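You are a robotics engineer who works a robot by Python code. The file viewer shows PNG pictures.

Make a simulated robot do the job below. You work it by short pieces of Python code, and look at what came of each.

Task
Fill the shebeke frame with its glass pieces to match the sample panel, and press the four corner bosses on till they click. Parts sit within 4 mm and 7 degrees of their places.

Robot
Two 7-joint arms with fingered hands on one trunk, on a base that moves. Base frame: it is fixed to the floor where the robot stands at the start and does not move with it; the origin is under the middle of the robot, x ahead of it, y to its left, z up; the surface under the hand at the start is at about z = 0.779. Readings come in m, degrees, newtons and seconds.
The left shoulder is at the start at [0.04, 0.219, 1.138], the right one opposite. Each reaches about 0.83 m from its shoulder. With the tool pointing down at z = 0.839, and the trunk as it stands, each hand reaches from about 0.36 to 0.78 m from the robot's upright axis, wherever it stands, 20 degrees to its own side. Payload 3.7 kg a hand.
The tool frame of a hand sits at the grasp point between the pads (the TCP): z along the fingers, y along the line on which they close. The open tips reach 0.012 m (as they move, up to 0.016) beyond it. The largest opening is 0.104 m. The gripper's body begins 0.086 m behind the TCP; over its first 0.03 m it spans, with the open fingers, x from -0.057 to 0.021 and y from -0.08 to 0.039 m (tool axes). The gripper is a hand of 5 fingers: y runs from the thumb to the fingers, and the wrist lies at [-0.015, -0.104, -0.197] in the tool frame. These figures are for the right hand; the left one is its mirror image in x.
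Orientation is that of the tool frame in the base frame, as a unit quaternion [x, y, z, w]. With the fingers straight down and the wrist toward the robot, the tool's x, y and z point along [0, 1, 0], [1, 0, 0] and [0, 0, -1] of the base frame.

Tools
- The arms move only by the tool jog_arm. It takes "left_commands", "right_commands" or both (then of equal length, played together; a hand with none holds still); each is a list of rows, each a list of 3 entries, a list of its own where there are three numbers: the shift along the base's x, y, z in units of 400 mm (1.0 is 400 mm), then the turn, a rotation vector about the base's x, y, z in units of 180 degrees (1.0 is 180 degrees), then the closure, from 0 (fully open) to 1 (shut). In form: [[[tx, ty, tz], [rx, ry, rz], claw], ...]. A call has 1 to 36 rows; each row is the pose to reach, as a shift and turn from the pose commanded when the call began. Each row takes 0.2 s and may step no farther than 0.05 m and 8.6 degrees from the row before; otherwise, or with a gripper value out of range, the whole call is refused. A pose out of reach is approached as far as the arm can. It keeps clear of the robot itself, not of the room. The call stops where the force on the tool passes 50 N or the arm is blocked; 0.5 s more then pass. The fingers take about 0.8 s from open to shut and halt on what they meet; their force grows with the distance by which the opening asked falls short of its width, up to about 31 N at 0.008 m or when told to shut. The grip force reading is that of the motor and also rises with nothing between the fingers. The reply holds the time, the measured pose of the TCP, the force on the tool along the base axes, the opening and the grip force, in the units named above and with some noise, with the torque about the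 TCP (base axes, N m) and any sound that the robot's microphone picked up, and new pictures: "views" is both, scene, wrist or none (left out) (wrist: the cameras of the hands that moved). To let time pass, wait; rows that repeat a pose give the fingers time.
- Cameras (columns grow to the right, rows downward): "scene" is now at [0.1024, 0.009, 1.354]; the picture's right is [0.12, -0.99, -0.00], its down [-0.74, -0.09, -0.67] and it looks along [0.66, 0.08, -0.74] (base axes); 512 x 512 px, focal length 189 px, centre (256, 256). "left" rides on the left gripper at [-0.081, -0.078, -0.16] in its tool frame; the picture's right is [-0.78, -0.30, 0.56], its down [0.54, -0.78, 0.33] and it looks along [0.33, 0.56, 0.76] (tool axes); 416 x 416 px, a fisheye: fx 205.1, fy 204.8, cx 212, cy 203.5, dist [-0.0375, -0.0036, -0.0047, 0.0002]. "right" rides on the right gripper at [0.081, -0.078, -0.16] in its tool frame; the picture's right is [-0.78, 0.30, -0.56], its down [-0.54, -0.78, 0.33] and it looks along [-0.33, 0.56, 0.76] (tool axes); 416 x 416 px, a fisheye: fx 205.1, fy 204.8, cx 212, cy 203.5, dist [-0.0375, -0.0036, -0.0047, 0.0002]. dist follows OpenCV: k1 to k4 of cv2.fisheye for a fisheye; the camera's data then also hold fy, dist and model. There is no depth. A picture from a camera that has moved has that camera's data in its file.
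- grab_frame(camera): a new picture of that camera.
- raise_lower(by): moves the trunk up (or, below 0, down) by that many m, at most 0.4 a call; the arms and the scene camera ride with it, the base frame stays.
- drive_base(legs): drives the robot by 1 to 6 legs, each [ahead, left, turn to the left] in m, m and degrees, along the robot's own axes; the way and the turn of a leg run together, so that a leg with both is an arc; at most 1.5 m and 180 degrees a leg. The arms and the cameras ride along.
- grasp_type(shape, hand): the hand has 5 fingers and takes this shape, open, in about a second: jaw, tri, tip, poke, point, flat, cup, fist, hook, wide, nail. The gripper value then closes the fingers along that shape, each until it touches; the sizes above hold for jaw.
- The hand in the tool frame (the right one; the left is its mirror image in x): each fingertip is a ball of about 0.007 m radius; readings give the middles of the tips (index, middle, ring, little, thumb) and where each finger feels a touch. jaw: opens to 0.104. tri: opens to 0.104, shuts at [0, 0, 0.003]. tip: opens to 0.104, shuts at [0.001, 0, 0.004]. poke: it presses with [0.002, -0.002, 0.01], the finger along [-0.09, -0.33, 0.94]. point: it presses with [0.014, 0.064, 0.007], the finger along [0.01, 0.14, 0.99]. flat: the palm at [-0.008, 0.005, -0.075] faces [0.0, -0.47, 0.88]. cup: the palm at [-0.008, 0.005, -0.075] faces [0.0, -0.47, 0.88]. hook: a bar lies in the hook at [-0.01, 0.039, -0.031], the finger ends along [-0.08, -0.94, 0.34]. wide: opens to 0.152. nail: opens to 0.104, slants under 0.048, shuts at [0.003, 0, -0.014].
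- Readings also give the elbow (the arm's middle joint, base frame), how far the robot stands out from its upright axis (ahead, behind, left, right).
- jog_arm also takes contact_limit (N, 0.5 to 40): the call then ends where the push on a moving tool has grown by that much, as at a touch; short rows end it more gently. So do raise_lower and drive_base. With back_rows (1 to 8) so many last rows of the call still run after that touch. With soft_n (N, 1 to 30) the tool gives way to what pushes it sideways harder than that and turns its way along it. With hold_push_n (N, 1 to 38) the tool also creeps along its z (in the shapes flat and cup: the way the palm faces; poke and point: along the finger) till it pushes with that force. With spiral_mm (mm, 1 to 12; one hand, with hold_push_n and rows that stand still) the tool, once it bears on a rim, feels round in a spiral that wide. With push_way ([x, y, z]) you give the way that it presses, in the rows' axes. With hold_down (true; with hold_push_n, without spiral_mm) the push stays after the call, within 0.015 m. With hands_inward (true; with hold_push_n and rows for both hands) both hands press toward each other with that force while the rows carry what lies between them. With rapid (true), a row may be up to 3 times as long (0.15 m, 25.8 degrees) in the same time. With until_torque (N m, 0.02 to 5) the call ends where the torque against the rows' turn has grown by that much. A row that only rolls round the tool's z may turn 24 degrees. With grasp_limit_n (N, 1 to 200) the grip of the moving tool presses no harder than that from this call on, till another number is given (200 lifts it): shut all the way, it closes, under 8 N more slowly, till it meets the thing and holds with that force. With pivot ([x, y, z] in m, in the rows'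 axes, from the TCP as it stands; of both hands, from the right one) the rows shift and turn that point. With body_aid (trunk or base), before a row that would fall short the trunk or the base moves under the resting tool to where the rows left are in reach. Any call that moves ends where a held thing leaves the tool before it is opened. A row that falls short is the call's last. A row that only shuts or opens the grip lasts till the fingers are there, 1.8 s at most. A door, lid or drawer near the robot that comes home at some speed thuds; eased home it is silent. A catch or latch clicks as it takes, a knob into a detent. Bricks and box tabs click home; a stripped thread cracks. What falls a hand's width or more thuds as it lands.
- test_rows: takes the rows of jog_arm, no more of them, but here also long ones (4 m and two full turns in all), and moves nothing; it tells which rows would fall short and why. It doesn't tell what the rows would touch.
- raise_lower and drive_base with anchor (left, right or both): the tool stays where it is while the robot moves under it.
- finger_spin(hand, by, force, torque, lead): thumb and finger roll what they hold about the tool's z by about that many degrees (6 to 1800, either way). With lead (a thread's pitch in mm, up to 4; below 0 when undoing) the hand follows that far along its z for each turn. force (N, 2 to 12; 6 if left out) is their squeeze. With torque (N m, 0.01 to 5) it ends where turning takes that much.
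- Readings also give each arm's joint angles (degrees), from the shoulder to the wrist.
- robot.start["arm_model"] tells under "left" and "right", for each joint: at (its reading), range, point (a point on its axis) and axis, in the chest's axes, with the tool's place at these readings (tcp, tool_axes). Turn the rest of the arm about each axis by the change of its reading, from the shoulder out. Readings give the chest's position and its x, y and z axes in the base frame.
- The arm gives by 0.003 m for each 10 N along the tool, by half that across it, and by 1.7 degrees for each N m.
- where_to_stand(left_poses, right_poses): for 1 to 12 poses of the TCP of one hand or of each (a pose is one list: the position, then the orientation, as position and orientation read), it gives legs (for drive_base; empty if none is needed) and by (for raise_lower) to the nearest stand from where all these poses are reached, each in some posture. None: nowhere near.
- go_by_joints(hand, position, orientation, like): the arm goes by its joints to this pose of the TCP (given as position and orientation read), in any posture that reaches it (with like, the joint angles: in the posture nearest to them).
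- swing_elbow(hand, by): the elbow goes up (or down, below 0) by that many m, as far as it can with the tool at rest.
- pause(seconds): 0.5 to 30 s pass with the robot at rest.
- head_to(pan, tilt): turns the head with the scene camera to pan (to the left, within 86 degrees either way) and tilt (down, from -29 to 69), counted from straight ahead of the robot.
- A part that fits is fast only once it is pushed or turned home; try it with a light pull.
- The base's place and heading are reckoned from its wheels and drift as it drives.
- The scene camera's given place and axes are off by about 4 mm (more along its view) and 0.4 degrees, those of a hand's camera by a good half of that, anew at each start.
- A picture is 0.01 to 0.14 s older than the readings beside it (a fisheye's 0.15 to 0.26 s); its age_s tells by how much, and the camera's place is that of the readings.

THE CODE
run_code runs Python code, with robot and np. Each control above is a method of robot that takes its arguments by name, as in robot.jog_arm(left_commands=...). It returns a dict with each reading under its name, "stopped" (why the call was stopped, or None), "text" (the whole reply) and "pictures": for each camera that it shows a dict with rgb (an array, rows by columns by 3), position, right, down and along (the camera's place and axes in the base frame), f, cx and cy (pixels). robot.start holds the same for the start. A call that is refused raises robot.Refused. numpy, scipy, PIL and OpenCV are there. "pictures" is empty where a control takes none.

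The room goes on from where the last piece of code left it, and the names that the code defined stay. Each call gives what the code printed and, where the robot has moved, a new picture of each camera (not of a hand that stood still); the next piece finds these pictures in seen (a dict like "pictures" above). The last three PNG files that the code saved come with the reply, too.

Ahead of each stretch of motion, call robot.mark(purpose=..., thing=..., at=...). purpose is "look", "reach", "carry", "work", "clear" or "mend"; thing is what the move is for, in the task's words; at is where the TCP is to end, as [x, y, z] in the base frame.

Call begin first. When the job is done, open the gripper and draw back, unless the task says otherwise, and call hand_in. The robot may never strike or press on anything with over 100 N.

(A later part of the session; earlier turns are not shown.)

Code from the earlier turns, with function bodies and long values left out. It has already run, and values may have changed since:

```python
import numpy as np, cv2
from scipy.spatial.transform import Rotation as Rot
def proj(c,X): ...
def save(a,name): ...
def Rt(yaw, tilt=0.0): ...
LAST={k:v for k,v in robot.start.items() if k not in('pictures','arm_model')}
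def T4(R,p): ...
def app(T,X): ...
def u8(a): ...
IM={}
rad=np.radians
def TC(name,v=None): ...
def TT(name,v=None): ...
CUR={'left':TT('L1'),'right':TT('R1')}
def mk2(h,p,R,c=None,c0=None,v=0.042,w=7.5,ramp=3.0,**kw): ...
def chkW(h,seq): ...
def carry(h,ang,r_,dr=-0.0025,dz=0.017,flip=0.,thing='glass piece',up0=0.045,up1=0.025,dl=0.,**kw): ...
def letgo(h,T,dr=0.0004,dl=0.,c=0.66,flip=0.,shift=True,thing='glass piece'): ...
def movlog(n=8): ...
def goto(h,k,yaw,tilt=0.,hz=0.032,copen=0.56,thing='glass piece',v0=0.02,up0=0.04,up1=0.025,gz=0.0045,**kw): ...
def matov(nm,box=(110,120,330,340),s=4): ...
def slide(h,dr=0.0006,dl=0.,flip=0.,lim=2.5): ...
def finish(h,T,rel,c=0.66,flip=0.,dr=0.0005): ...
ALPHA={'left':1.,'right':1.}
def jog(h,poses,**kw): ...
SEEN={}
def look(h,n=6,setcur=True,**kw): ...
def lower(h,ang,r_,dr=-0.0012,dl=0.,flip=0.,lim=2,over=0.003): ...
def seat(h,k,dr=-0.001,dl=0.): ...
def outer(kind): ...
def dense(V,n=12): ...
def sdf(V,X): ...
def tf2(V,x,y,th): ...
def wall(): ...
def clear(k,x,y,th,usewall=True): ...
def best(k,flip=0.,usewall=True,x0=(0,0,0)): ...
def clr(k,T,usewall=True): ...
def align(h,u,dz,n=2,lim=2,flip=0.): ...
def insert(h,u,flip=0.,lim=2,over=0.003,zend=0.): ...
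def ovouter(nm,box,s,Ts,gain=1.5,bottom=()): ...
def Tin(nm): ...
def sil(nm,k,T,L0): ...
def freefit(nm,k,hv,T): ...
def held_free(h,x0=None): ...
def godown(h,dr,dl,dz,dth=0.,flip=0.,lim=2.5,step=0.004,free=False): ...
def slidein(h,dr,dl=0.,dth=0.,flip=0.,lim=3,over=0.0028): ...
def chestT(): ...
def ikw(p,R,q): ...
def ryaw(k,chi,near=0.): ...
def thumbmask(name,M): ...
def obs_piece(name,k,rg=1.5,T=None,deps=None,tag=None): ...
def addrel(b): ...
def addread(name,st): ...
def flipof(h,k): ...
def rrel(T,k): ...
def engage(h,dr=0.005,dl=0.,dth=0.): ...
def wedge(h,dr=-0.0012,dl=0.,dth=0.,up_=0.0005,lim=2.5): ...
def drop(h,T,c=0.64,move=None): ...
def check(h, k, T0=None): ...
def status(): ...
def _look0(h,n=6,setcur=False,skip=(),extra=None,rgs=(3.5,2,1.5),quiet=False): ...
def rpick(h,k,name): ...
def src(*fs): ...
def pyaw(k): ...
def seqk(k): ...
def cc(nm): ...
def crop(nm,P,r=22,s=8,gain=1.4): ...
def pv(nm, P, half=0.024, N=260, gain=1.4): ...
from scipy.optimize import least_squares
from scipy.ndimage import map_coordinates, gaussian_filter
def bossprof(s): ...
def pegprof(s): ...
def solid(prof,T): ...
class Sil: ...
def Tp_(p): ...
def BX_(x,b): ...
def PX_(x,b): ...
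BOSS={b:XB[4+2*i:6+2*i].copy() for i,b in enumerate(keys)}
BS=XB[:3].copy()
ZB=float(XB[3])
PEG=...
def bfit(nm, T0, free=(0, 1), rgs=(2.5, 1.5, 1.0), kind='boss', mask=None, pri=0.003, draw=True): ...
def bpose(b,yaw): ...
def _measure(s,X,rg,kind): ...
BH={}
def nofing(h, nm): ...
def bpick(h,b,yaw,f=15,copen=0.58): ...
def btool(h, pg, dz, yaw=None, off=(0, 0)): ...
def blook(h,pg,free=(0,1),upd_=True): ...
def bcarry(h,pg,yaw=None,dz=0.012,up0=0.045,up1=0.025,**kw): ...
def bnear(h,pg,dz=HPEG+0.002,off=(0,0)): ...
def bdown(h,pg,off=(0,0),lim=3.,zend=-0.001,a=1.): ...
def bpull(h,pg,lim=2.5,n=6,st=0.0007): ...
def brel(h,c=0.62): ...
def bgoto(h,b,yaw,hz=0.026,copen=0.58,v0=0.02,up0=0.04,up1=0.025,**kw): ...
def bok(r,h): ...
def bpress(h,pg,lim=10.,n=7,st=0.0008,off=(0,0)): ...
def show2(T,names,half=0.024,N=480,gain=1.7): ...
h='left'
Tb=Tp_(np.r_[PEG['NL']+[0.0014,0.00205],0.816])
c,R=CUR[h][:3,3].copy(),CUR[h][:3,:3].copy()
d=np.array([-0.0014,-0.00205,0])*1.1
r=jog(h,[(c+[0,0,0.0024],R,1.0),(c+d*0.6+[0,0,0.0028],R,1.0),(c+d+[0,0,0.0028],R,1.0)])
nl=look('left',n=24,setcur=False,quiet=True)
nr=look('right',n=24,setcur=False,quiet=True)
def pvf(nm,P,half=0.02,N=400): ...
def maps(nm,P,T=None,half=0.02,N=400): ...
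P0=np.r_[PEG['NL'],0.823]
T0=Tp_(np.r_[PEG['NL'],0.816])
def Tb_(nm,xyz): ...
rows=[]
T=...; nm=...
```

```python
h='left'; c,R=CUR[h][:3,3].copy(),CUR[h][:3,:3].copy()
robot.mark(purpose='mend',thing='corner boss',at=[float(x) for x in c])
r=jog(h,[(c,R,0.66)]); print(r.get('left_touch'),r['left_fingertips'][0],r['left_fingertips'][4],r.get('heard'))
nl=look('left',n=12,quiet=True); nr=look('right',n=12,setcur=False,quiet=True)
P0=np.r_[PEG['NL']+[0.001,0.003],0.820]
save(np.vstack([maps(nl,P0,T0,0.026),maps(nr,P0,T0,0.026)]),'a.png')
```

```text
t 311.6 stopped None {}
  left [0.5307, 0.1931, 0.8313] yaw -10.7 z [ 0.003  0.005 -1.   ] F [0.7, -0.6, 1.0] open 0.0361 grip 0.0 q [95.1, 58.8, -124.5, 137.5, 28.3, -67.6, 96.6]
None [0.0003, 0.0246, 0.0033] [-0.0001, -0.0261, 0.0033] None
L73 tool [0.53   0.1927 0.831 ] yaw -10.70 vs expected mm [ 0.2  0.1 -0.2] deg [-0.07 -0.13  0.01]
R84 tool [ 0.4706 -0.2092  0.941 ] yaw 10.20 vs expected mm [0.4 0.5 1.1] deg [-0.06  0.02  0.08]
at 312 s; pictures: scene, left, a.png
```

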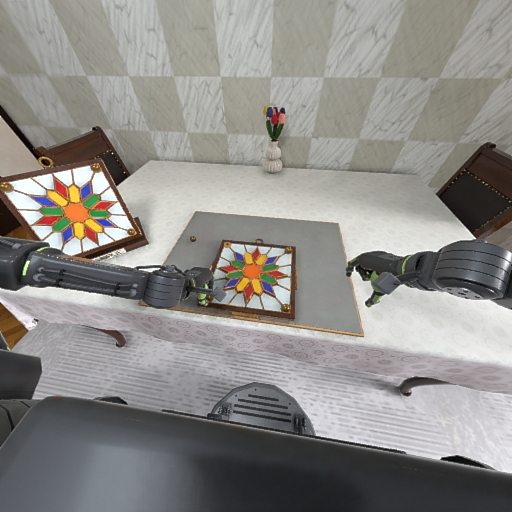

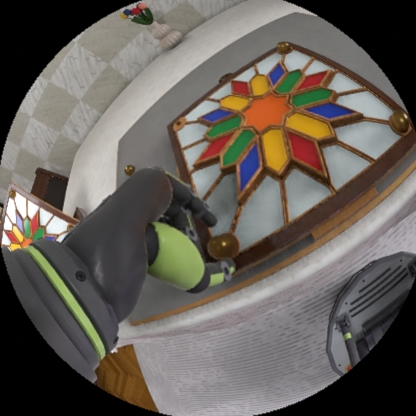

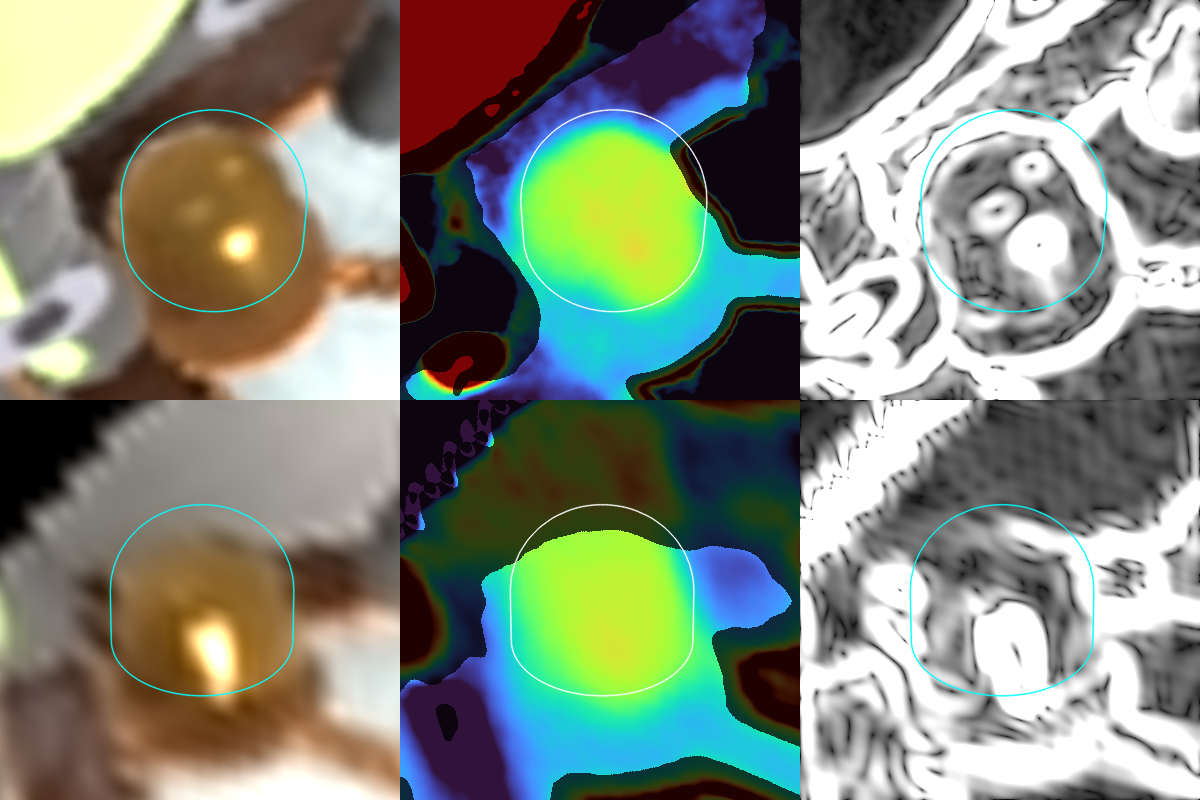

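```python
def bfit2(names,T0,x0=None,rgs=(2.5,1.5,1.),sig=(0.004,0.004,0.004,rad(25),rad(25)),masks=None,half=0.024):
    x=np.zeros(5) if x0 is None else np.array(x0,float); pr=bossprof(BS); sig=np.array(sig)
    def TT_(x): return T4(Rot.from_rotvec([x[3],x[4],0]).as_matrix()@T0[:3,:3],T0[:3,3]+x[:3])
    Ss=[Sil(n,app(TT_(x),np.array([[0,0,0.009]]))[0],nd=60) for n in names]
    for rg in rgs:
        for i,S in enumerate(Ss):
            S.measure(solid(pr,TT_(x)),rg*min(1,0.3/S.D),'bossany')
            if masks and masks[i]: S.ok&=masks[i](S,TT_(x))
        o=least_squares(lambda x:np.concatenate([S.res(solid(pr,TT_(x))) for S in Ss]+[0.2*x/sig]),x,loss='cauchy',f_scale=0.25,x_scale=sig); x=o.x
    T=TT_(x); X=solid(pr,T); ims=[]; inl=[]
    for S in Ss:
        im,topx=pv(S.nm,S.P,half,480,1.8); H=cv2.convexHull(topx(X).astype(np.float32)); cv2.polylines(im,[np.round(H*16).astype(np.int32)],True,(0,255,255),1,cv2.LINE_AA,4)
        Su,U=S.sup(X); Um=U+(S.m-Su)[:,None]*S.n
        for u,ok in zip(topx(S.P+Um[:,:1]*S.r+Um[:,1:]*S.d),S.ok):
            if ok: cv2.circle(im,(int(round(u[0])),int(round(u[1]))),2,(255,0,0),-1)
        ims.append(im); inl.append((int((abs(S.res(X))<0.35).sum()),int(S.ok.sum())))
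    sd=np.sqrt(np.diag(np.linalg.pinv(o.jac.T@o.jac)))*0.25
    print('x',np.r_[x[:3]*1e3,np.degrees(x[3:])].round(1),'sd',np.r_[sd[:3]*1e3,np.degrees(sd[3:])].round(1),'axis',T[:3,2].round(2),'lowest',X[:,2].min().round(4),inl,'dome centre vs peg',((app(T,np.array([[0,0,0.008]]))[0]-np.r_[PEG['NL'],0])*1e3).round(1))
    return T,np.hstack(ims)
Tr=Tp_(np.r_[PEG['NL'],0.812]); out=[]
for x0 in ([0,0.001,0,rad(-18),0],[0,0.003,0,0,0],[0,0.0,0.0005,rad(-25),rad(-5)]):
    T,im=bfit2([nl,nr],Tr,x0); out.append(im)
save(np.vstack(out[:2]),'a.png')
```

```text
x [  2.9  -0.1  -3.  -33.1  -8. ] sd [0.3 0.4 0.4 4.3 2. ] axis [-0.13  0.54  0.83] lowest 0.8024 [(27, 38), (39, 51)] dome centre vs peg [  1.8   4.2 815.6]
x [  2.8   1.6  -2.6  -9.3 -11.8] sd [0.4 0.6 0.7 5.4 3.2] axis [-0.2   0.16  0.97] lowest 0.8064 [(29, 39), (25, 39)] dome centre vs peg [  1.2   2.9 817.1]
x [  2.6   0.5  -3.4 -26.4  -5.6] sd [0.4 0.3 0.4 2.9 2.9] axis [-0.09  0.44  0.89] lowest 0.8032 [(23, 35), (41, 52)] dome centre vs peg [  1.8   4.1 815.7]
at 312 s; pictures: a.png
```

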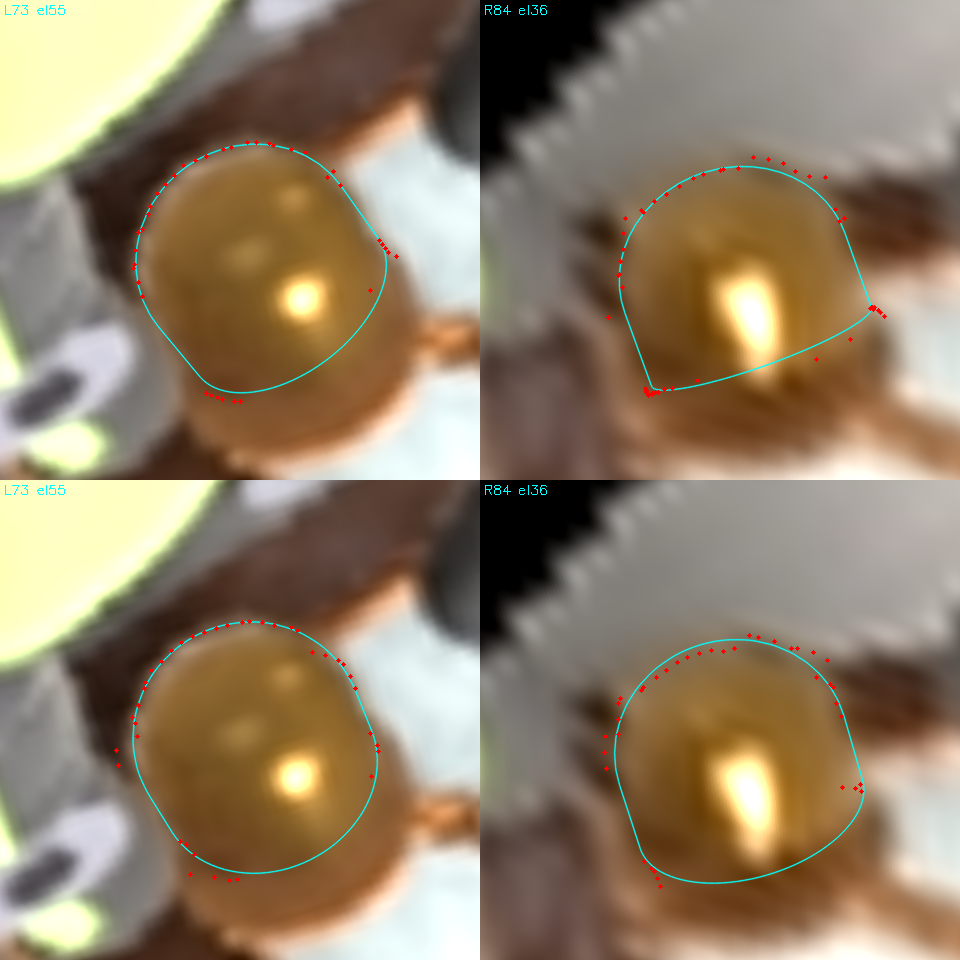

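```python
h='left'; CUR[h][:3,3]=SEEN[h][:3,3]; c,R=CUR[h][:3,3].copy(),CUR[h][:3,:3].copy()
p=np.array([0.5305,0.1984,0.8254])
robot.mark(purpose='mend',thing='corner boss',at=[float(x) for x in p])
r=jog(h,[(c+(p-c)*[0.7,0.7,0.3],R,0.66),(c+(p-c)*[1,1,0.8],R,0.66),(p,R,0.66)]); print(r.get('left_touch'),r['left_fingertips'][0],r['left_fingertips'][4],r.get('heard'))
nl2=look('left',n=12,quiet=True)
a=np.array([-0.125,0.363,1.]); a/=np.linalg.norm(a); Rb=Rot.from_rotvec(np.cross([0,0,1.],a)/np.linalg.norm(np.cross([0,0,1.],a))*np.arccos(a[2])).as_matrix()
Tc_=T4(Rb,np.r_[PEG['NL']+[0.0002,-0.0005],0.8127])
T,im=bfit2([nl,nl2],Tc_,sig=(0.003,0.003,0.0001,rad(2),rad(2))); save(im,'a.png')
print('dome centre in tool',(app(np.linalg.inv(TT(nl2))@T,np.array([[0,0,0.008]]))[0]*1e3).round(1))
```

```text
t 312.7 stopped None {}
  left [0.5316, 0.1982, 0.8272] yaw -10.7 z [ 0.003  0.005 -1.   ] F [0.5, 0.5, -0.3] open 0.0361 grip 0.0 q [94.3, 59.8, -125.0, 137.3, 27.0, -66.9, 96.2]
None [0.0003, 0.0246, 0.0033] [-0.0001, -0.0261, 0.0033] None
L74 tool [0.5292 0.1976 0.8293] yaw -10.70 vs expected mm [-1.3 -0.8  3.9] deg [0.01 0.15 0.  ]
x [ 0.  -0.4  0.   0.   0.1] sd [0.2 0.2 0.2 2.3 1.6] axis [-0.12  0.34  0.93] lowest 0.8085 [(29, 34), (31, 39)] dome centre vs peg [ -0.7   1.8 820.2]
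dome centre in tool [-0.2  0.2  9.1]
at 313 s; pictures: scene, left, a.png
```

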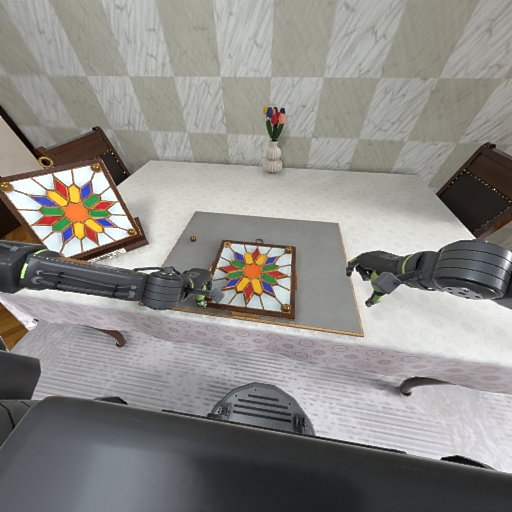

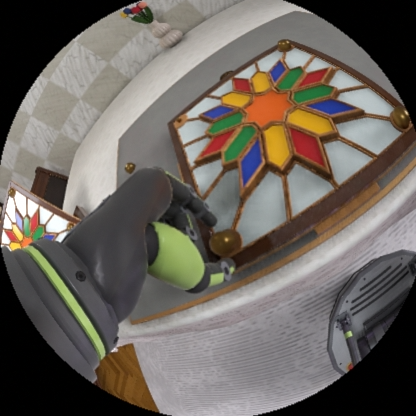

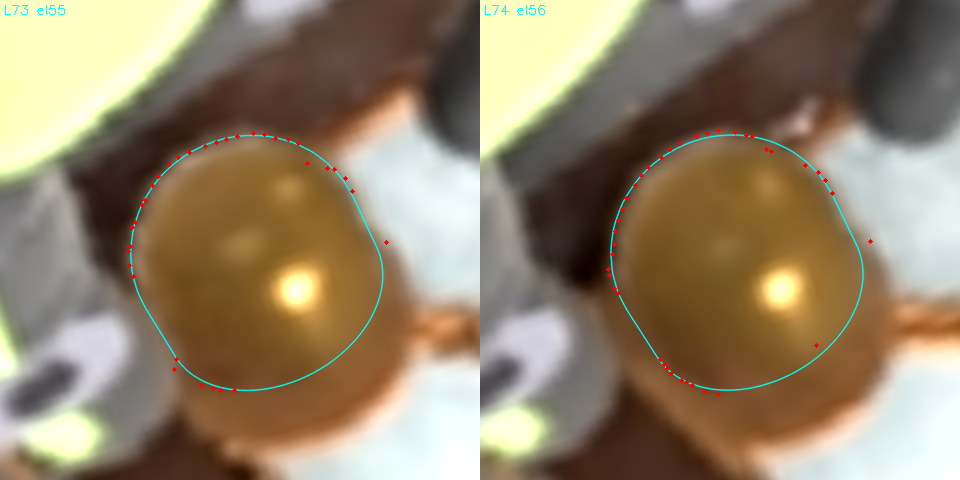

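```python
h='left'; nl3=look(h,n=12,quiet=True); print(TT(nl3)[:3,3].round(4))
CUR[h][:3,3]=SEEN[h][:3,3]; c,R=CUR[h][:3,3].copy(),CUR[h][:3,:3].copy()
if c[2]>0.827:
    p=np.array([0.5301,0.1982,0.8256]); 
    r=jog(h,[(c+(p-c)*[1,1,0.6],R,0.66),(p,R,0.66)]); nl3=look(h,n=10,quiet=True); print(r.get('left_touch'))
T,im=bfit2([nl3],T,sig=(0.003,0.003,0.0001,rad(2),rad(2))); save(im,'a.png')
print('dome centre in tool',(app(np.linalg.inv(TT(nl3))@T,np.array([[0,0,0.008]]))[0]*1e3).round(1))
```

```text
L75 tool [0.5291 0.1976 0.8294] yaw -10.69 vs expected mm [-0.5 -0.2  1.3] deg [0.02 0.05 0.01]
[0.5291 0.1976 0.8294]
t 313.4 stopped None {}
  left [0.5337, 0.1983, 0.8221] yaw -10.7 z [ 0.003  0.005 -1.   ] F [0.1, -0.5, 0.0] open 0.0361 grip 0.0 q [93.7, 59.5, -125.0, 136.6, 26.5, -66.4, 96.4]
L76 tool [0.5308 0.1976 0.8229] yaw -10.70 vs expected mm [ 0.7 -0.6 -2.7] deg [-0.01 -0.11 -0.01]
None
x [-0.2  0.3  0.   0.8  1.1] sd [0.2 0.3 0.1 2.6 2. ] axis [-0.1   0.33  0.94] lowest 0.8088 [(36, 41)] dome centre vs peg [ -0.7   2.  820.3]
dome centre in tool [-0.3 -1.4  2.6]
at 313 s; pictures: scene, left, a.png
```

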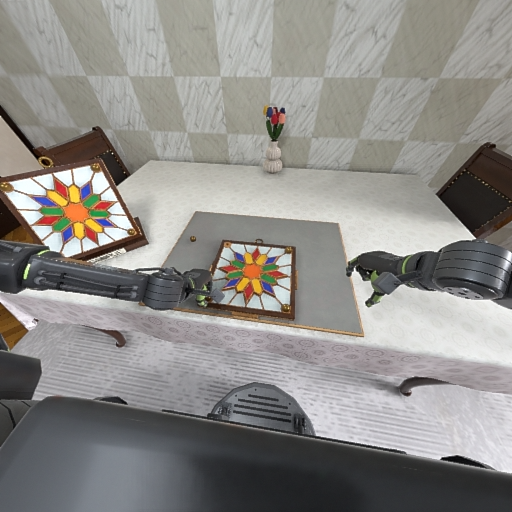

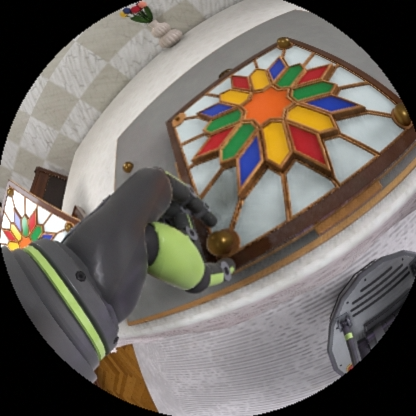

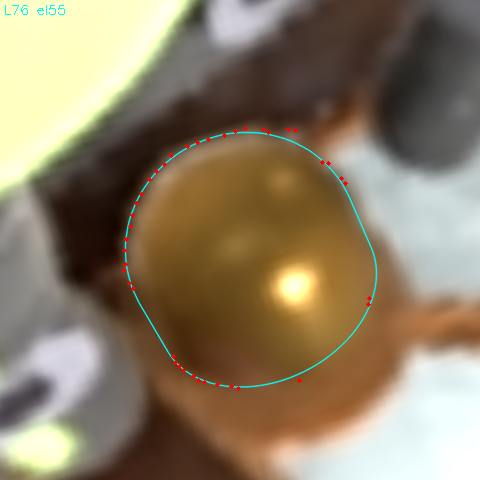

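```python
h='left'; c,R=CUR[h][:3,3].copy(),CUR[h][:3,:3].copy(); p=c+[0,0.0004,0.002]
r=jog(h,[(p,R,0.68),(p,R,1.0)],grasp_limit_n=12); print(r.get('left_touch'),r['left_fingertips'][0],r['left_fingertips'][4],r.get('heard'))
nl3=look(h,n=12,quiet=True); nr=look('right',n=10,setcur=False,quiet=True)
T,im=bfit2([nl3],T,sig=(0.003,0.003,0.0003,rad(8),rad(8)),masks=[nofing(h,nl3)]); save(np.hstack([im,pv(nr,np.r_[PEG['NL'],0.82],0.024,480,1.8)[0]]),'a.png')
print('dome centre in tool',(app(np.linalg.inv(TT(nl3))@T,np.array([[0,0,0.008]]))[0]*1e3).round(1))
```

```text
t 315.0 stopped None {'heard': 'snap'}
  left [0.5354, 0.197, 0.8302] yaw -10.6 z [ 0.005  0.004 -1.   ] F [-0.1, 1.6, 6.0] open 0.0176 grip 5.2 q [94.8, 60.0, -124.6, 137.1, 27.7, -66.6, 95.6]
[[-0.0022, 0.0068, 0.0062], None, None, None, [-0.0005, -0.0117, 0.0058]] [-0.0009, 0.0116, 0.003] [0.0001, -0.0159, 0.0022] snap
L77 tool [0.532  0.1983 0.8254] yaw -10.65 vs expected mm [ 1.5  0.1 -0.3] deg [-0.01 -0.23  0.05]
R85 tool [ 0.4701 -0.2096  0.9433] yaw 10.22 vs expected mm [0.  0.  3.4] deg [-0.18  0.13  0.1 ]
x [ -4.7  -7.2   6.2 -10.5  11. ] sd [0.6 0.4 1.  1.9 2.1] axis [0.08 0.49 0.87] lowest 0.8131 [(28, 32)] dome centre vs peg [ -4.   -3.9 825.9]
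dome centre in tool [-7.5 -4.7 -0.6]
at 315 s; pictures: scene, right, left, a.png
```

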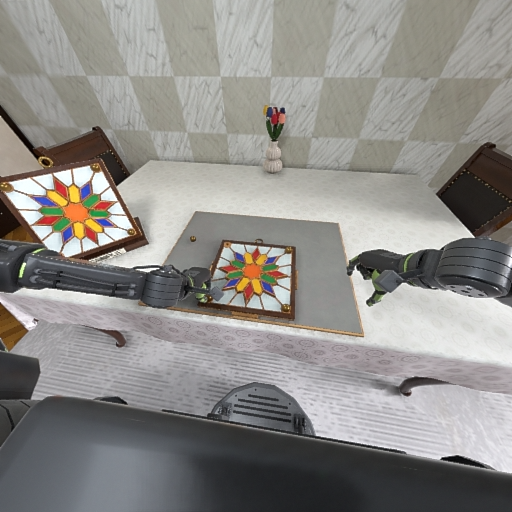

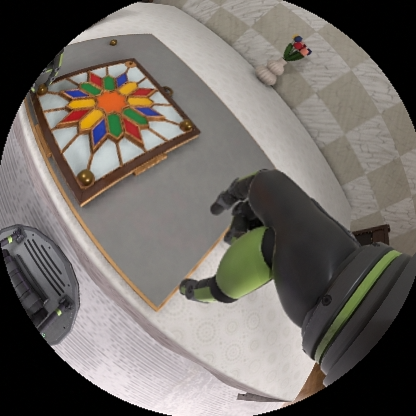

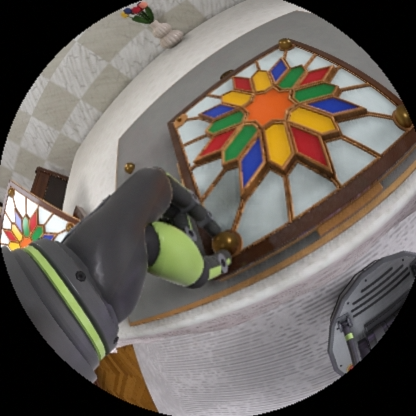

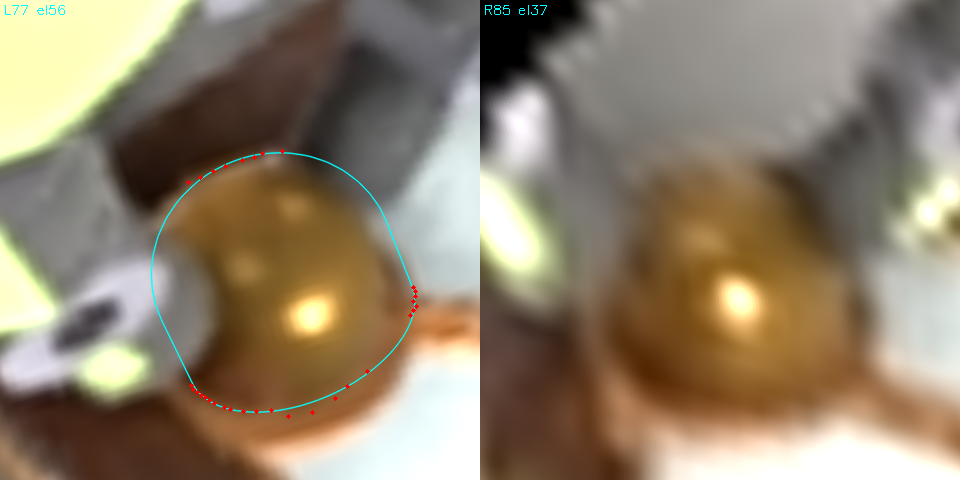

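```python
nl3=look('left',n=12,setcur=False,quiet=True); nr=look('right',n=10,setcur=False,quiet=True)
Ts=Tp_(np.r_[PEG['NL'],0.8087]); P0=np.r_[PEG['NL'],0.816]
save(np.vstack([maps(nl3,P0,Ts,0.024),maps(nr,P0,Ts,0.024)]),'a.png')
T,im=bfit(nl3,Ts,free=(2,),kind='bossany',mask=nofing('left',nl3),rgs=(1.5,1.,1.))
print(LAST['trunk travel left (down, up)'],LAST['chest position'],LAST['chest axes'])
```

```text
L78 tool [0.5321 0.1983 0.8253] yaw -10.66 vs expected mm [ 0.5  0.1 -0.1] deg [-0.02 -0.06  0.  ]
R86 tool [ 0.4701 -0.2096  0.9433] yaw 10.22 vs expected mm [0.  0.  3.4] deg [-0.18  0.13  0.1 ]
  boss fit [0.53   0.1956 0.8085] shift [-0.2] n 25 inl 14 med 0.32
[-0.37, 0.101] [0.1261, 0.0556, 1.1412] [[0.9862, -0.1658, -0.0012], [0.1658, 0.9862, 0.0001], [0.0011, -0.0003, 1.0]]
at 315 s; pictures: a.png
```

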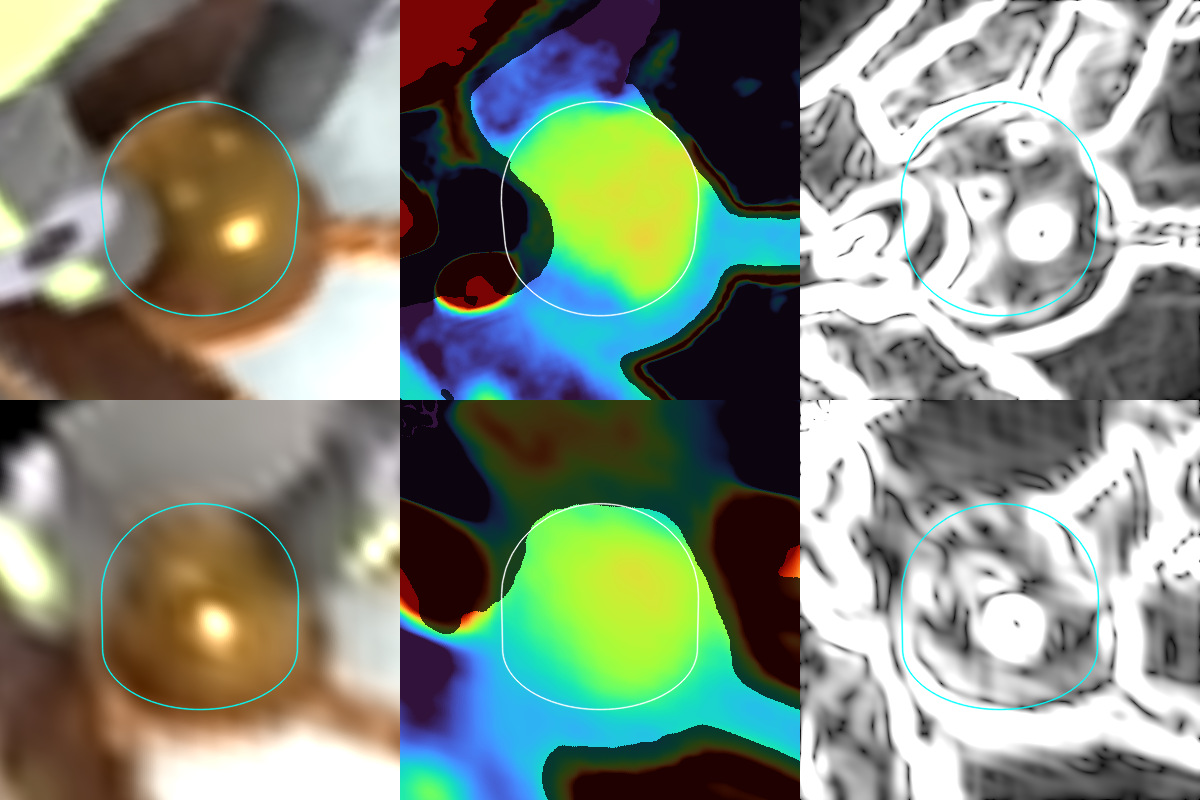

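```python
h='left'; CUR[h][:3,3]=SEEN[h][:3,3]-[0,0,0.0012]; c,R=CUR[h][:3,3].copy(),CUR[h][:3,:3].copy()
p=np.r_[PEG['NL'],0.8224]-R@np.array([0,-0.001,0]); print((p-c)*1e3)
robot.mark(purpose='work',thing='corner boss',at=[float(x) for x in p])
r=jog(h,[(c,R,0.70),(p,R,0.70),(p,R,1.0)],grasp_limit_n=14); print(r.get('left_touch'),r['left_fingertips'][0],r['left_fingertips'][4],r.get('heard'))
ALPHA[h]=0.7; nm=look(h,quiet=True)
```

```text
[-1.04470091 -2.88270707 -1.7423962 ]
t 318.7 stopped None {}
  left [0.5314, 0.1953, 0.8295] yaw -10.7 z [ 0.     0.003 -1.   ] F [-1.1, -0.3, 1.7] open 0.0203 grip 5.0 q [94.3, 59.6, -124.1, 137.3, 27.9, -67.1, 96.0]
[[0.0005, 0.0088, 0.0051], None, None, None, [-0.0003, -0.0088, 0.0054]] [-0.0011, 0.0141, 0.0027] [-0.0004, -0.0142, 0.0013] None
L79 tool [0.5299 0.1951 0.8286] yaw -10.73 vs expected mm [-1.1 -0.3  6.2] deg [-0.24  0.15 -0.07]
at 319 s; pictures: scene, left
```

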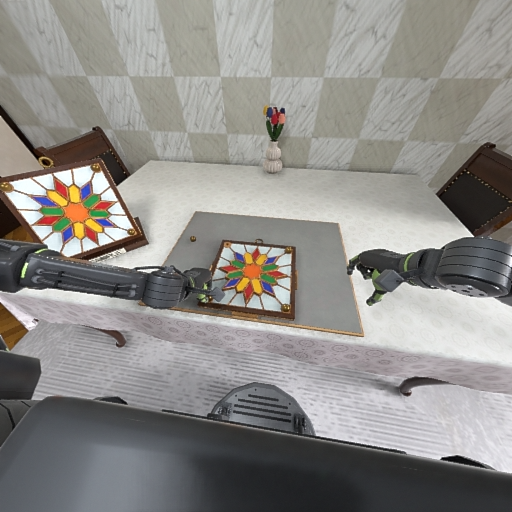

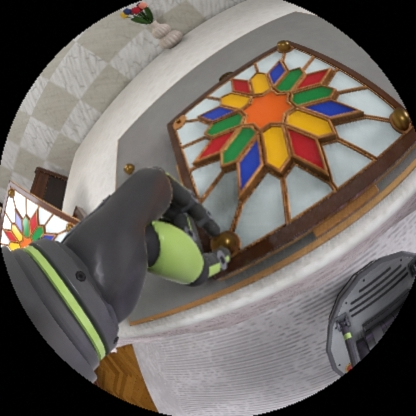

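```python
h='left'; nm=look(h,setcur=False,quiet=True); CUR[h][:3,3]=SEEN[h][:3,3]; c,R=CUR[h][:3,3].copy(),CUR[h][:3,:3].copy()
p=np.r_[PEG['NL'],0.8226]-R@np.array([0,-0.0005,0]); print((p-c)*1e3)
r=jog(h,[(c,R,0.68),((c+p)/2,R,0.68),(p,R,0.68)]); print(r.get('left_touch'))
ALPHA[h]=0.7; nm=look(h,quiet=True)
```

```text
L80 tool [0.5298 0.1951 0.8289] yaw -10.72 vs expected mm [-0.4 -0.1  2.1] deg [-0.04  0.07 -0.01]
[ 0.75076278  0.42213583 -6.27479208]
t 320.6 stopped None {}
  left [0.5339, 0.1948, 0.8206] yaw -10.9 z [ 0.009  0.002 -1.   ] F [2.3, 0.1, 3.8] open 0.036 grip 1.0 q [92.6, 59.2, -124.4, 136.3, 25.7, -66.5, 96.7]
[[-0.0023, 0.0257, 0.0119], None, None, None, None]
L81 tool [0.5305 0.1959 0.8222] yaw -10.72 vs expected mm [ 0.   0.4 -0.4] deg [-0.02  0.05 -0.01]
at 321 s; pictures: scene, right, left
```

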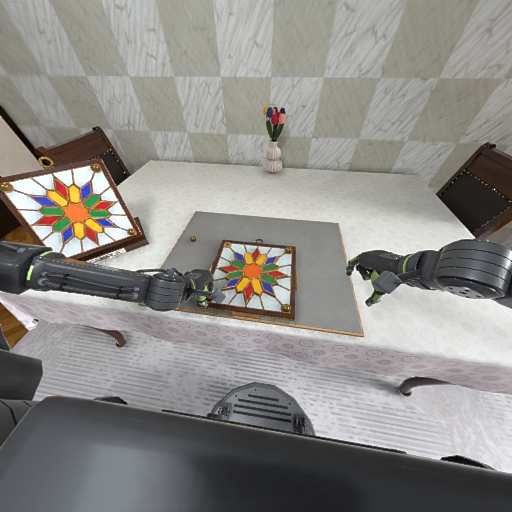

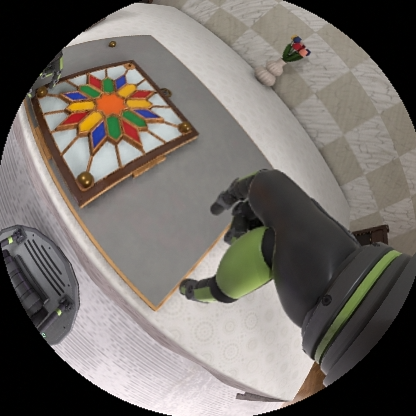

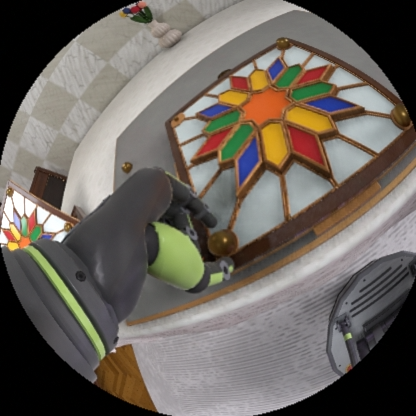

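```python
h='left'; c,R=CUR[h][:3,3].copy(),CUR[h][:3,:3].copy(); p=c+[0,0,0.0009]
r=jog(h,[(p,R,1.0)],grasp_limit_n=14); print(r.get('left_touch'),r['left_fingertips'][0],r['left_fingertips'][4],r.get('heard'),r['chest position'])
ALPHA[h]=0.7; nm=look(h,quiet=True)
```

```text
t 322.1 stopped None {}
  left [0.5336, 0.1957, 0.8253] yaw -10.7 z [ 0.005  0.004 -1.   ] F [-0.2, 0.6, 3.1] open 0.0191 grip 4.3 q [93.4, 59.4, -124.2, 136.8, 26.9, -66.8, 96.2]
[[0.0, 0.0101, 0.006], None, None, None, [0.0004, -0.012, 0.0055]] [-0.0006, 0.0131, 0.0031] [0.0001, -0.0162, 0.0017] None [0.1256, 0.0556, 1.1411]
L82 tool [0.5307 0.1956 0.8248] yaw -10.72 vs expected mm [ 0.2 -0.2  1.6] deg [-0.   -0.08 -0.01]
at 322 s; pictures: scene, right, left
```

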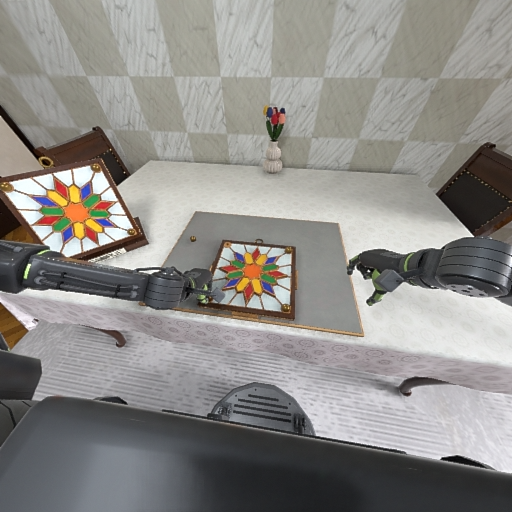

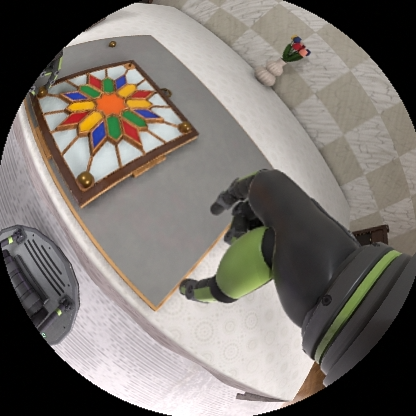

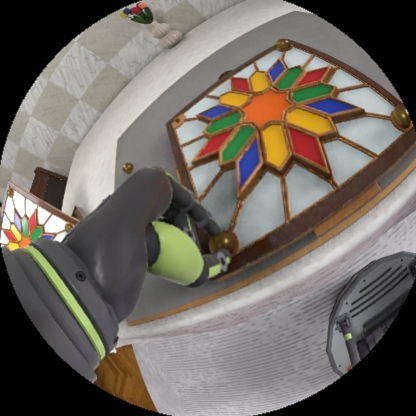

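```python
r,nm,T,im=bpress('left','NL',lim=6.,n=5,st=0.0008); ims=[im]; f=r['left_ft_force'][2]
r,nm,T,im=bpull('left','NL',lim=max(f,0)+2.5,n=8,st=0.0008); ims.append(im); save(np.hstack(ims),'a.png')
```

```text
t 323.7 stopped stopped in row 5 (left hand): the force on the tool changed by as much as w {}
  left [0.533, 0.1958, 0.8309] yaw -10.9 z [ 0.006  0.002 -1.   ] F [0.6, 0.8, 2.9] open 0.0149 grip 4.7 q [94.0, 60.2, -123.5, 137.4, 27.8, -67.1, 95.4]
  touch [[-0.0004, 0.0086, 0.0066], None, None, None, [-0.0012, -0.0104, 0.0064]] heard None
L83 tool [0.5308 0.1964 0.8304] yaw -10.82 vs expected mm [ 0.1  0.7 10.1] deg [-0.08 -0.1  -0.1 ]
  boss fit [0.53   0.1956 0.8084] shift [-1.34] n 22 inl 12 med 0.25
t 325.5 stopped stopped in row 7 (left hand): the force on the tool changed by as much as w {}
  left [0.5328, 0.1954, 0.8401] yaw -10.9 z [ 0.004  0.001 -1.   ] F [0.5, -0.7, 1.8] open 0.0085 grip 9.3 q [95.1, 60.4, -122.7, 138.1, 29.9, -67.7, 94.6]
  before [0.6, 0.8, 2.9] touch None None
L84 tool [0.531  0.1948 0.8386] yaw -10.76 vs expected mm [ 0.2 -1.3  2.5] deg [-0.01  0.02  0.03]
  boss fit [0.53   0.1956 0.8078] shift [-1.9] n 22 inl 13 med 0.25
at 326 s; pictures: scene, right, left, a.png
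```

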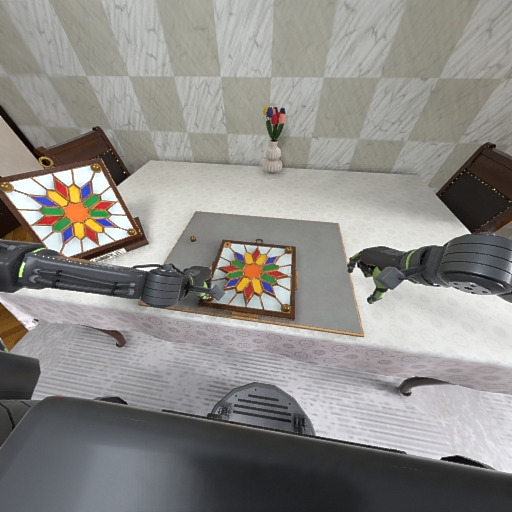

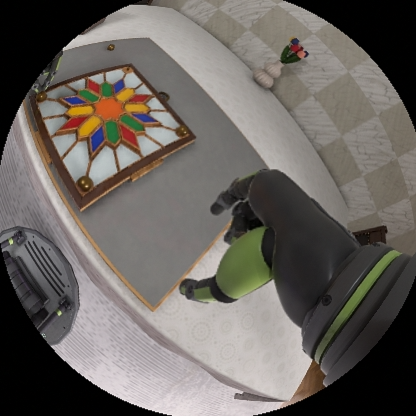

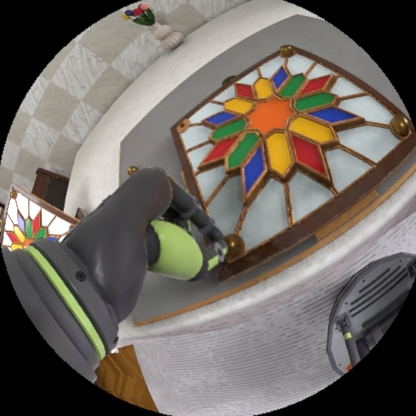

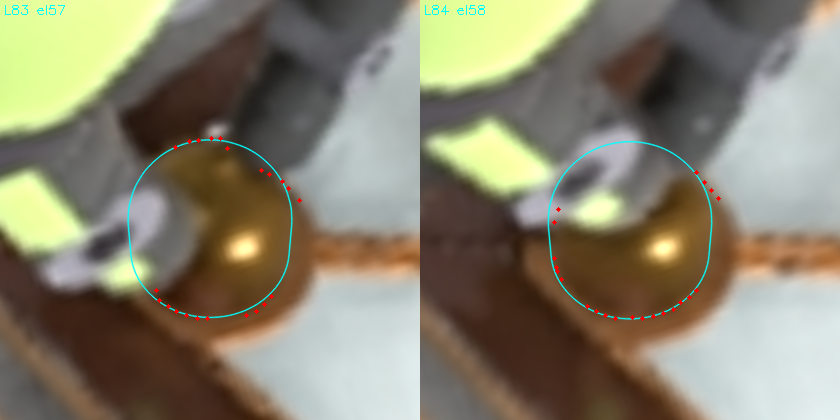

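```python
h='left'; ALPHA[h]=1.; look(h,quiet=True)
print(chkW('left',[(np.r_[BOSS['l2'],z],Rt(-15,0)) for z in (0.87,0.803)]+[(np.r_[PEG['FL'],z],Rt(-15,0)) for z in (0.87,0.82)]))
nm,im=bgoto('left','l2',-15,v0=0.012,up0=0.035)
if nm: save(im,'a.png'); print(LAST['chest position'])
```

```text
L85 tool [0.5312 0.1949 0.8385] yaw -10.76 vs expected mm [ 0.3 -0.4 -0.1] deg [-0.03 -0.04  0.01]
every row is in reach
t 328.7 stopped None {}
  left [0.8268, 0.3008, 0.824] yaw -14.6 z [ 0.  0. -1.] F [0.5, 0.2, -0.5] open 0.0412 grip 0.1 q [90.5, 44.3, -117.3, 61.1, 93.8, -30.5, 15.7]
L86 tool [0.8235 0.3012 0.8246] yaw -14.83 vs expected mm [-1.   0.7 -4.8] deg [0.04 0.26 0.17]
  boss fit [0.8232 0.3004 0.7908] shift [-0.28 -0.34] n 48 inl 33 med 0.24
[0.1267, 0.0564, 1.1405]
at 329 s; pictures: scene, left, a.png
```

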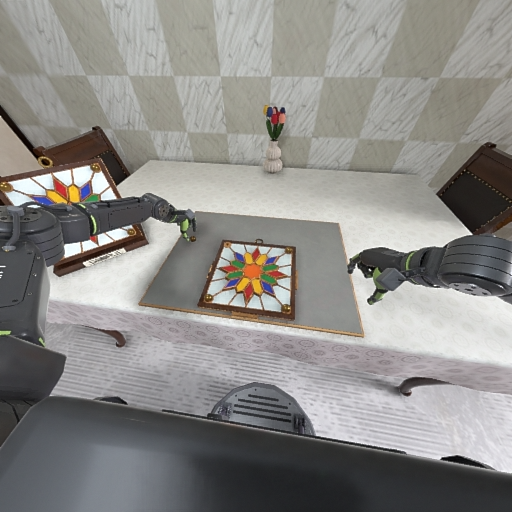

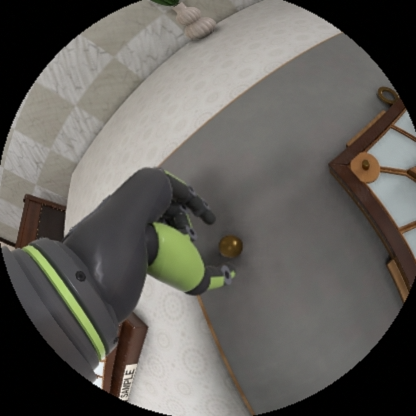

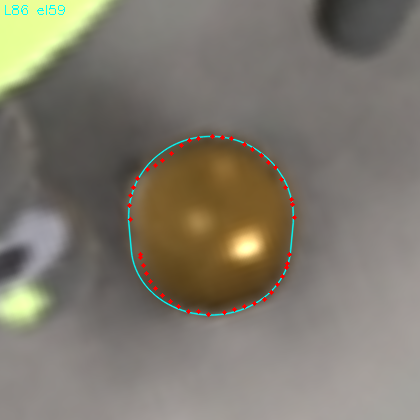

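```python
h='left'; BG=0.0128; BOSS['l2']=np.array([0.8233,0.3005]); ALPHA[h]=0.85; look(h,quiet=True)
p,R=bpose('l2',-15)
robot.mark(purpose='reach',thing='corner boss',at=[float(x) for x in p])
d=CUR[h][2,3]-p[2]; ps=mk2(h,p,R,0.62,v=0.022,ramp=2,v1=min(0.016,d*.5),cw=(0,0.9)); r=jog(h,ps); print(r.get('left_touch'),r['left_fingertips'][0],r['left_fingertips'][4])
ALPHA[h]=0.8; nm=look(h,quiet=True); T,im=bfit(nm,Tp_(np.r_[BOSS['l2'],ZB]),kind='bossany',mask=nofing(h,nm)); save(im,'a.png')
print('boss in tool',((np.linalg.inv(TT(nm))@T)[:3,3]*1e3).round(1))
```

```text
L87 tool [0.8235 0.3012 0.8246] yaw -14.83 vs expected mm [-0.7  0.5 -3.4] deg [0.02 0.13 0.08]
t 329.8 stopped None {}
  left [0.8268, 0.3027, 0.8033] yaw -15.1 z [ 0.006  0.002 -1.   ] F [0.3, 0.8, 0.4] open 0.0389 grip 0.1 q [87.2, 43.4, -116.2, 58.8, 94.1, -28.3, 14.0]
[[-0.0025, 0.0285, 0.0127], None, None, None, None] [0.0003, 0.0272, 0.0041] [-0.0004, -0.0274, 0.0029]
L88 tool [0.8251 0.3021 0.8033] yaw -15.11 vs expected mm [ 0.9  1.9 -0.3] deg [ 0.06 -0.19 -0.11]
  boss fit [0.8228 0.3016 0.7908] shift [-0.48  1.09] n 48 inl 26 med 0.25
boss in tool [-1.1 -2.1 12.5]
at 330 s; pictures: scene, left, a.png
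```

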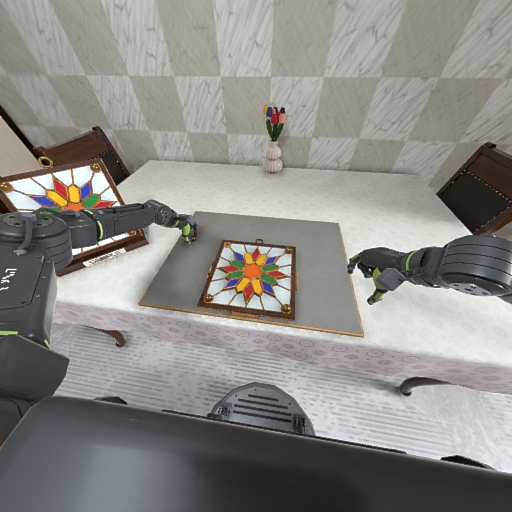

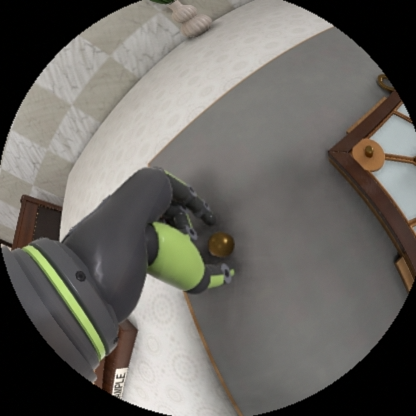

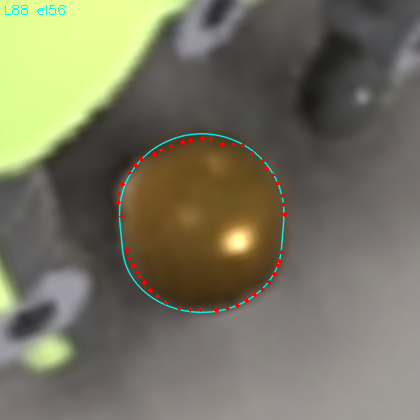

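```python
h='left'; c,R=CUR[h][:3,3].copy(),CUR[h][:3,:3].copy(); p=c+R@np.array([-0.0006,-0.0006,0])
r=jog(h,[(p,R,1.0)],grasp_limit_n=14); print('  touch',r.get(h+'_touch'),'tips',r[h+'_fingertips'][0],r[h+'_fingertips'][4])
nm=look(h,n=10,quiet=True); T,im=bfit(nm,Tp_(np.r_[0.8228,0.3016,ZB]),kind='bossany',mask=nofing(h,nm)); BH[h]=np.linalg.inv(TT(nm))@T; NG=nm
print('  boss in tool mm',(BH[h][:3,3]*1e3).round(1),bok(r,h)); save(np.hstack([im,cv2.resize(maps(nm,T[:3,3]+[0,0,0.007],T),(1260,420))]),'a.png')
```

```text
t 330.5 stopped None {}
  left [0.8254, 0.3005, 0.8042] yaw -15.3 z [ 0.009  0.002 -1.   ] F [0.3, -0.6, 2.8] open 0.0205 grip 0.0 q [87.5, 43.5, -116.5, 59.3, 93.5, -28.1, 14.9]
  touch [[-0.0024, 0.0201, 0.0134], None, None, None, None] tips [-0.0002, 0.0184, 0.0057] [0.0003, -0.021, 0.0037]
L89 tool [0.8244 0.3008 0.8033] yaw -15.14 vs expected mm [ 0.1 -0.5 -0.1] deg [ 0.02 -0.13 -0.05]
  boss fit [0.8231 0.3014 0.7908] shift [ 0.3  -0.15] n 35 inl 25 med 0.15
  boss in tool mm [ 0.3 -1.5 12.5] False
at 330 s; pictures: scene, left, a.png
```

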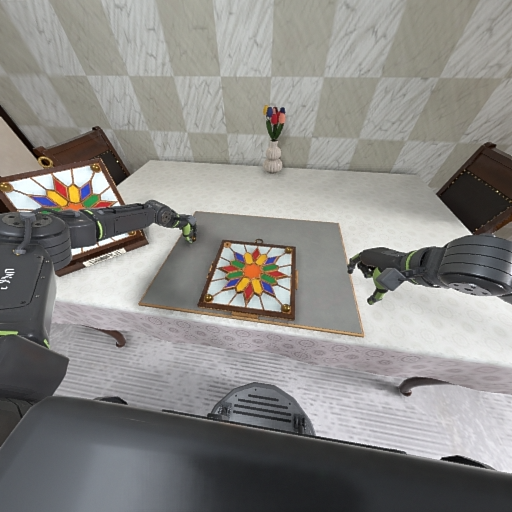

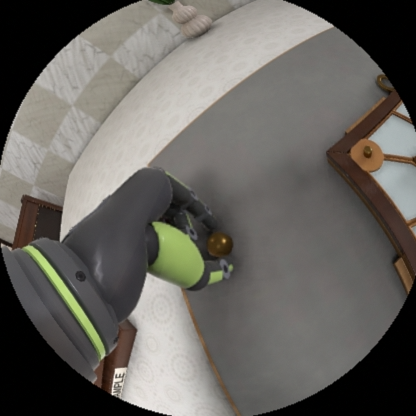

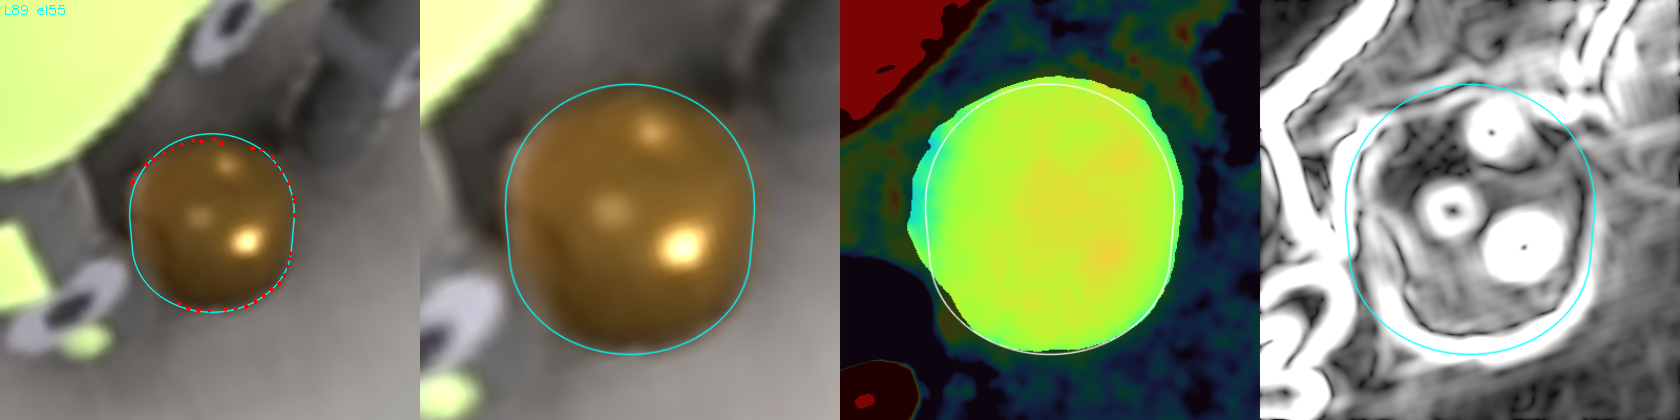

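```python
h='left'; c,R=CUR[h][:3,3].copy(),CUR[h][:3,:3].copy(); p=c+[0,0,0.0005]
r=jog(h,[(p,R,1.0),(p,R,1.0)],grasp_limit_n=14); print('  touch',r.get(h+'_touch'),'tips',r[h+'_fingertips'][0],r[h+'_fingertips'][4])
nm=look(h,n=10,quiet=True); T,im=bfit(nm,Tp_(np.r_[0.8231,0.3014,ZB]),kind='bossany',mask=nofing(h,nm)); BH[h]=np.linalg.inv(TT(nm))@T; NG=nm
print('  boss in tool mm',(BH[h][:3,3]*1e3).round(1),bok(r,h)); save(np.hstack([im,cv2.resize(maps(nm,T[:3,3]+[0,0,0.007],T),(1260,420))]),'a.png')
```

```text
t 331.4 stopped None {}
  left [0.8259, 0.3024, 0.8031] yaw -15.2 z [ 0.003  0.002 -1.   ] F [-0.1, -0.1, 1.8] open 0.0165 grip 7.9 q [87.4, 43.5, -116.5, 59.3, 93.6, -28.3, 14.8]
  touch [[-0.0007, 0.0107, 0.0063], None, None, None, [0.0015, -0.0145, 0.0033]] tips [-0.0011, 0.0136, 0.0033] [0.0, -0.0185, 0.0028]
L90 tool [0.824  0.3012 0.8029] yaw -15.21 vs expected mm [-0.3  0.2 -1. ] deg [ 0.11  0.15 -0.08]
  boss fit [0.8225 0.3026 0.7908] shift [-0.57  1.18] n 33 inl 19 med 0.13
  boss in tool mm [ 0.9 -1.8 12. ] False
at 331 s; pictures: scene, left, a.png
```

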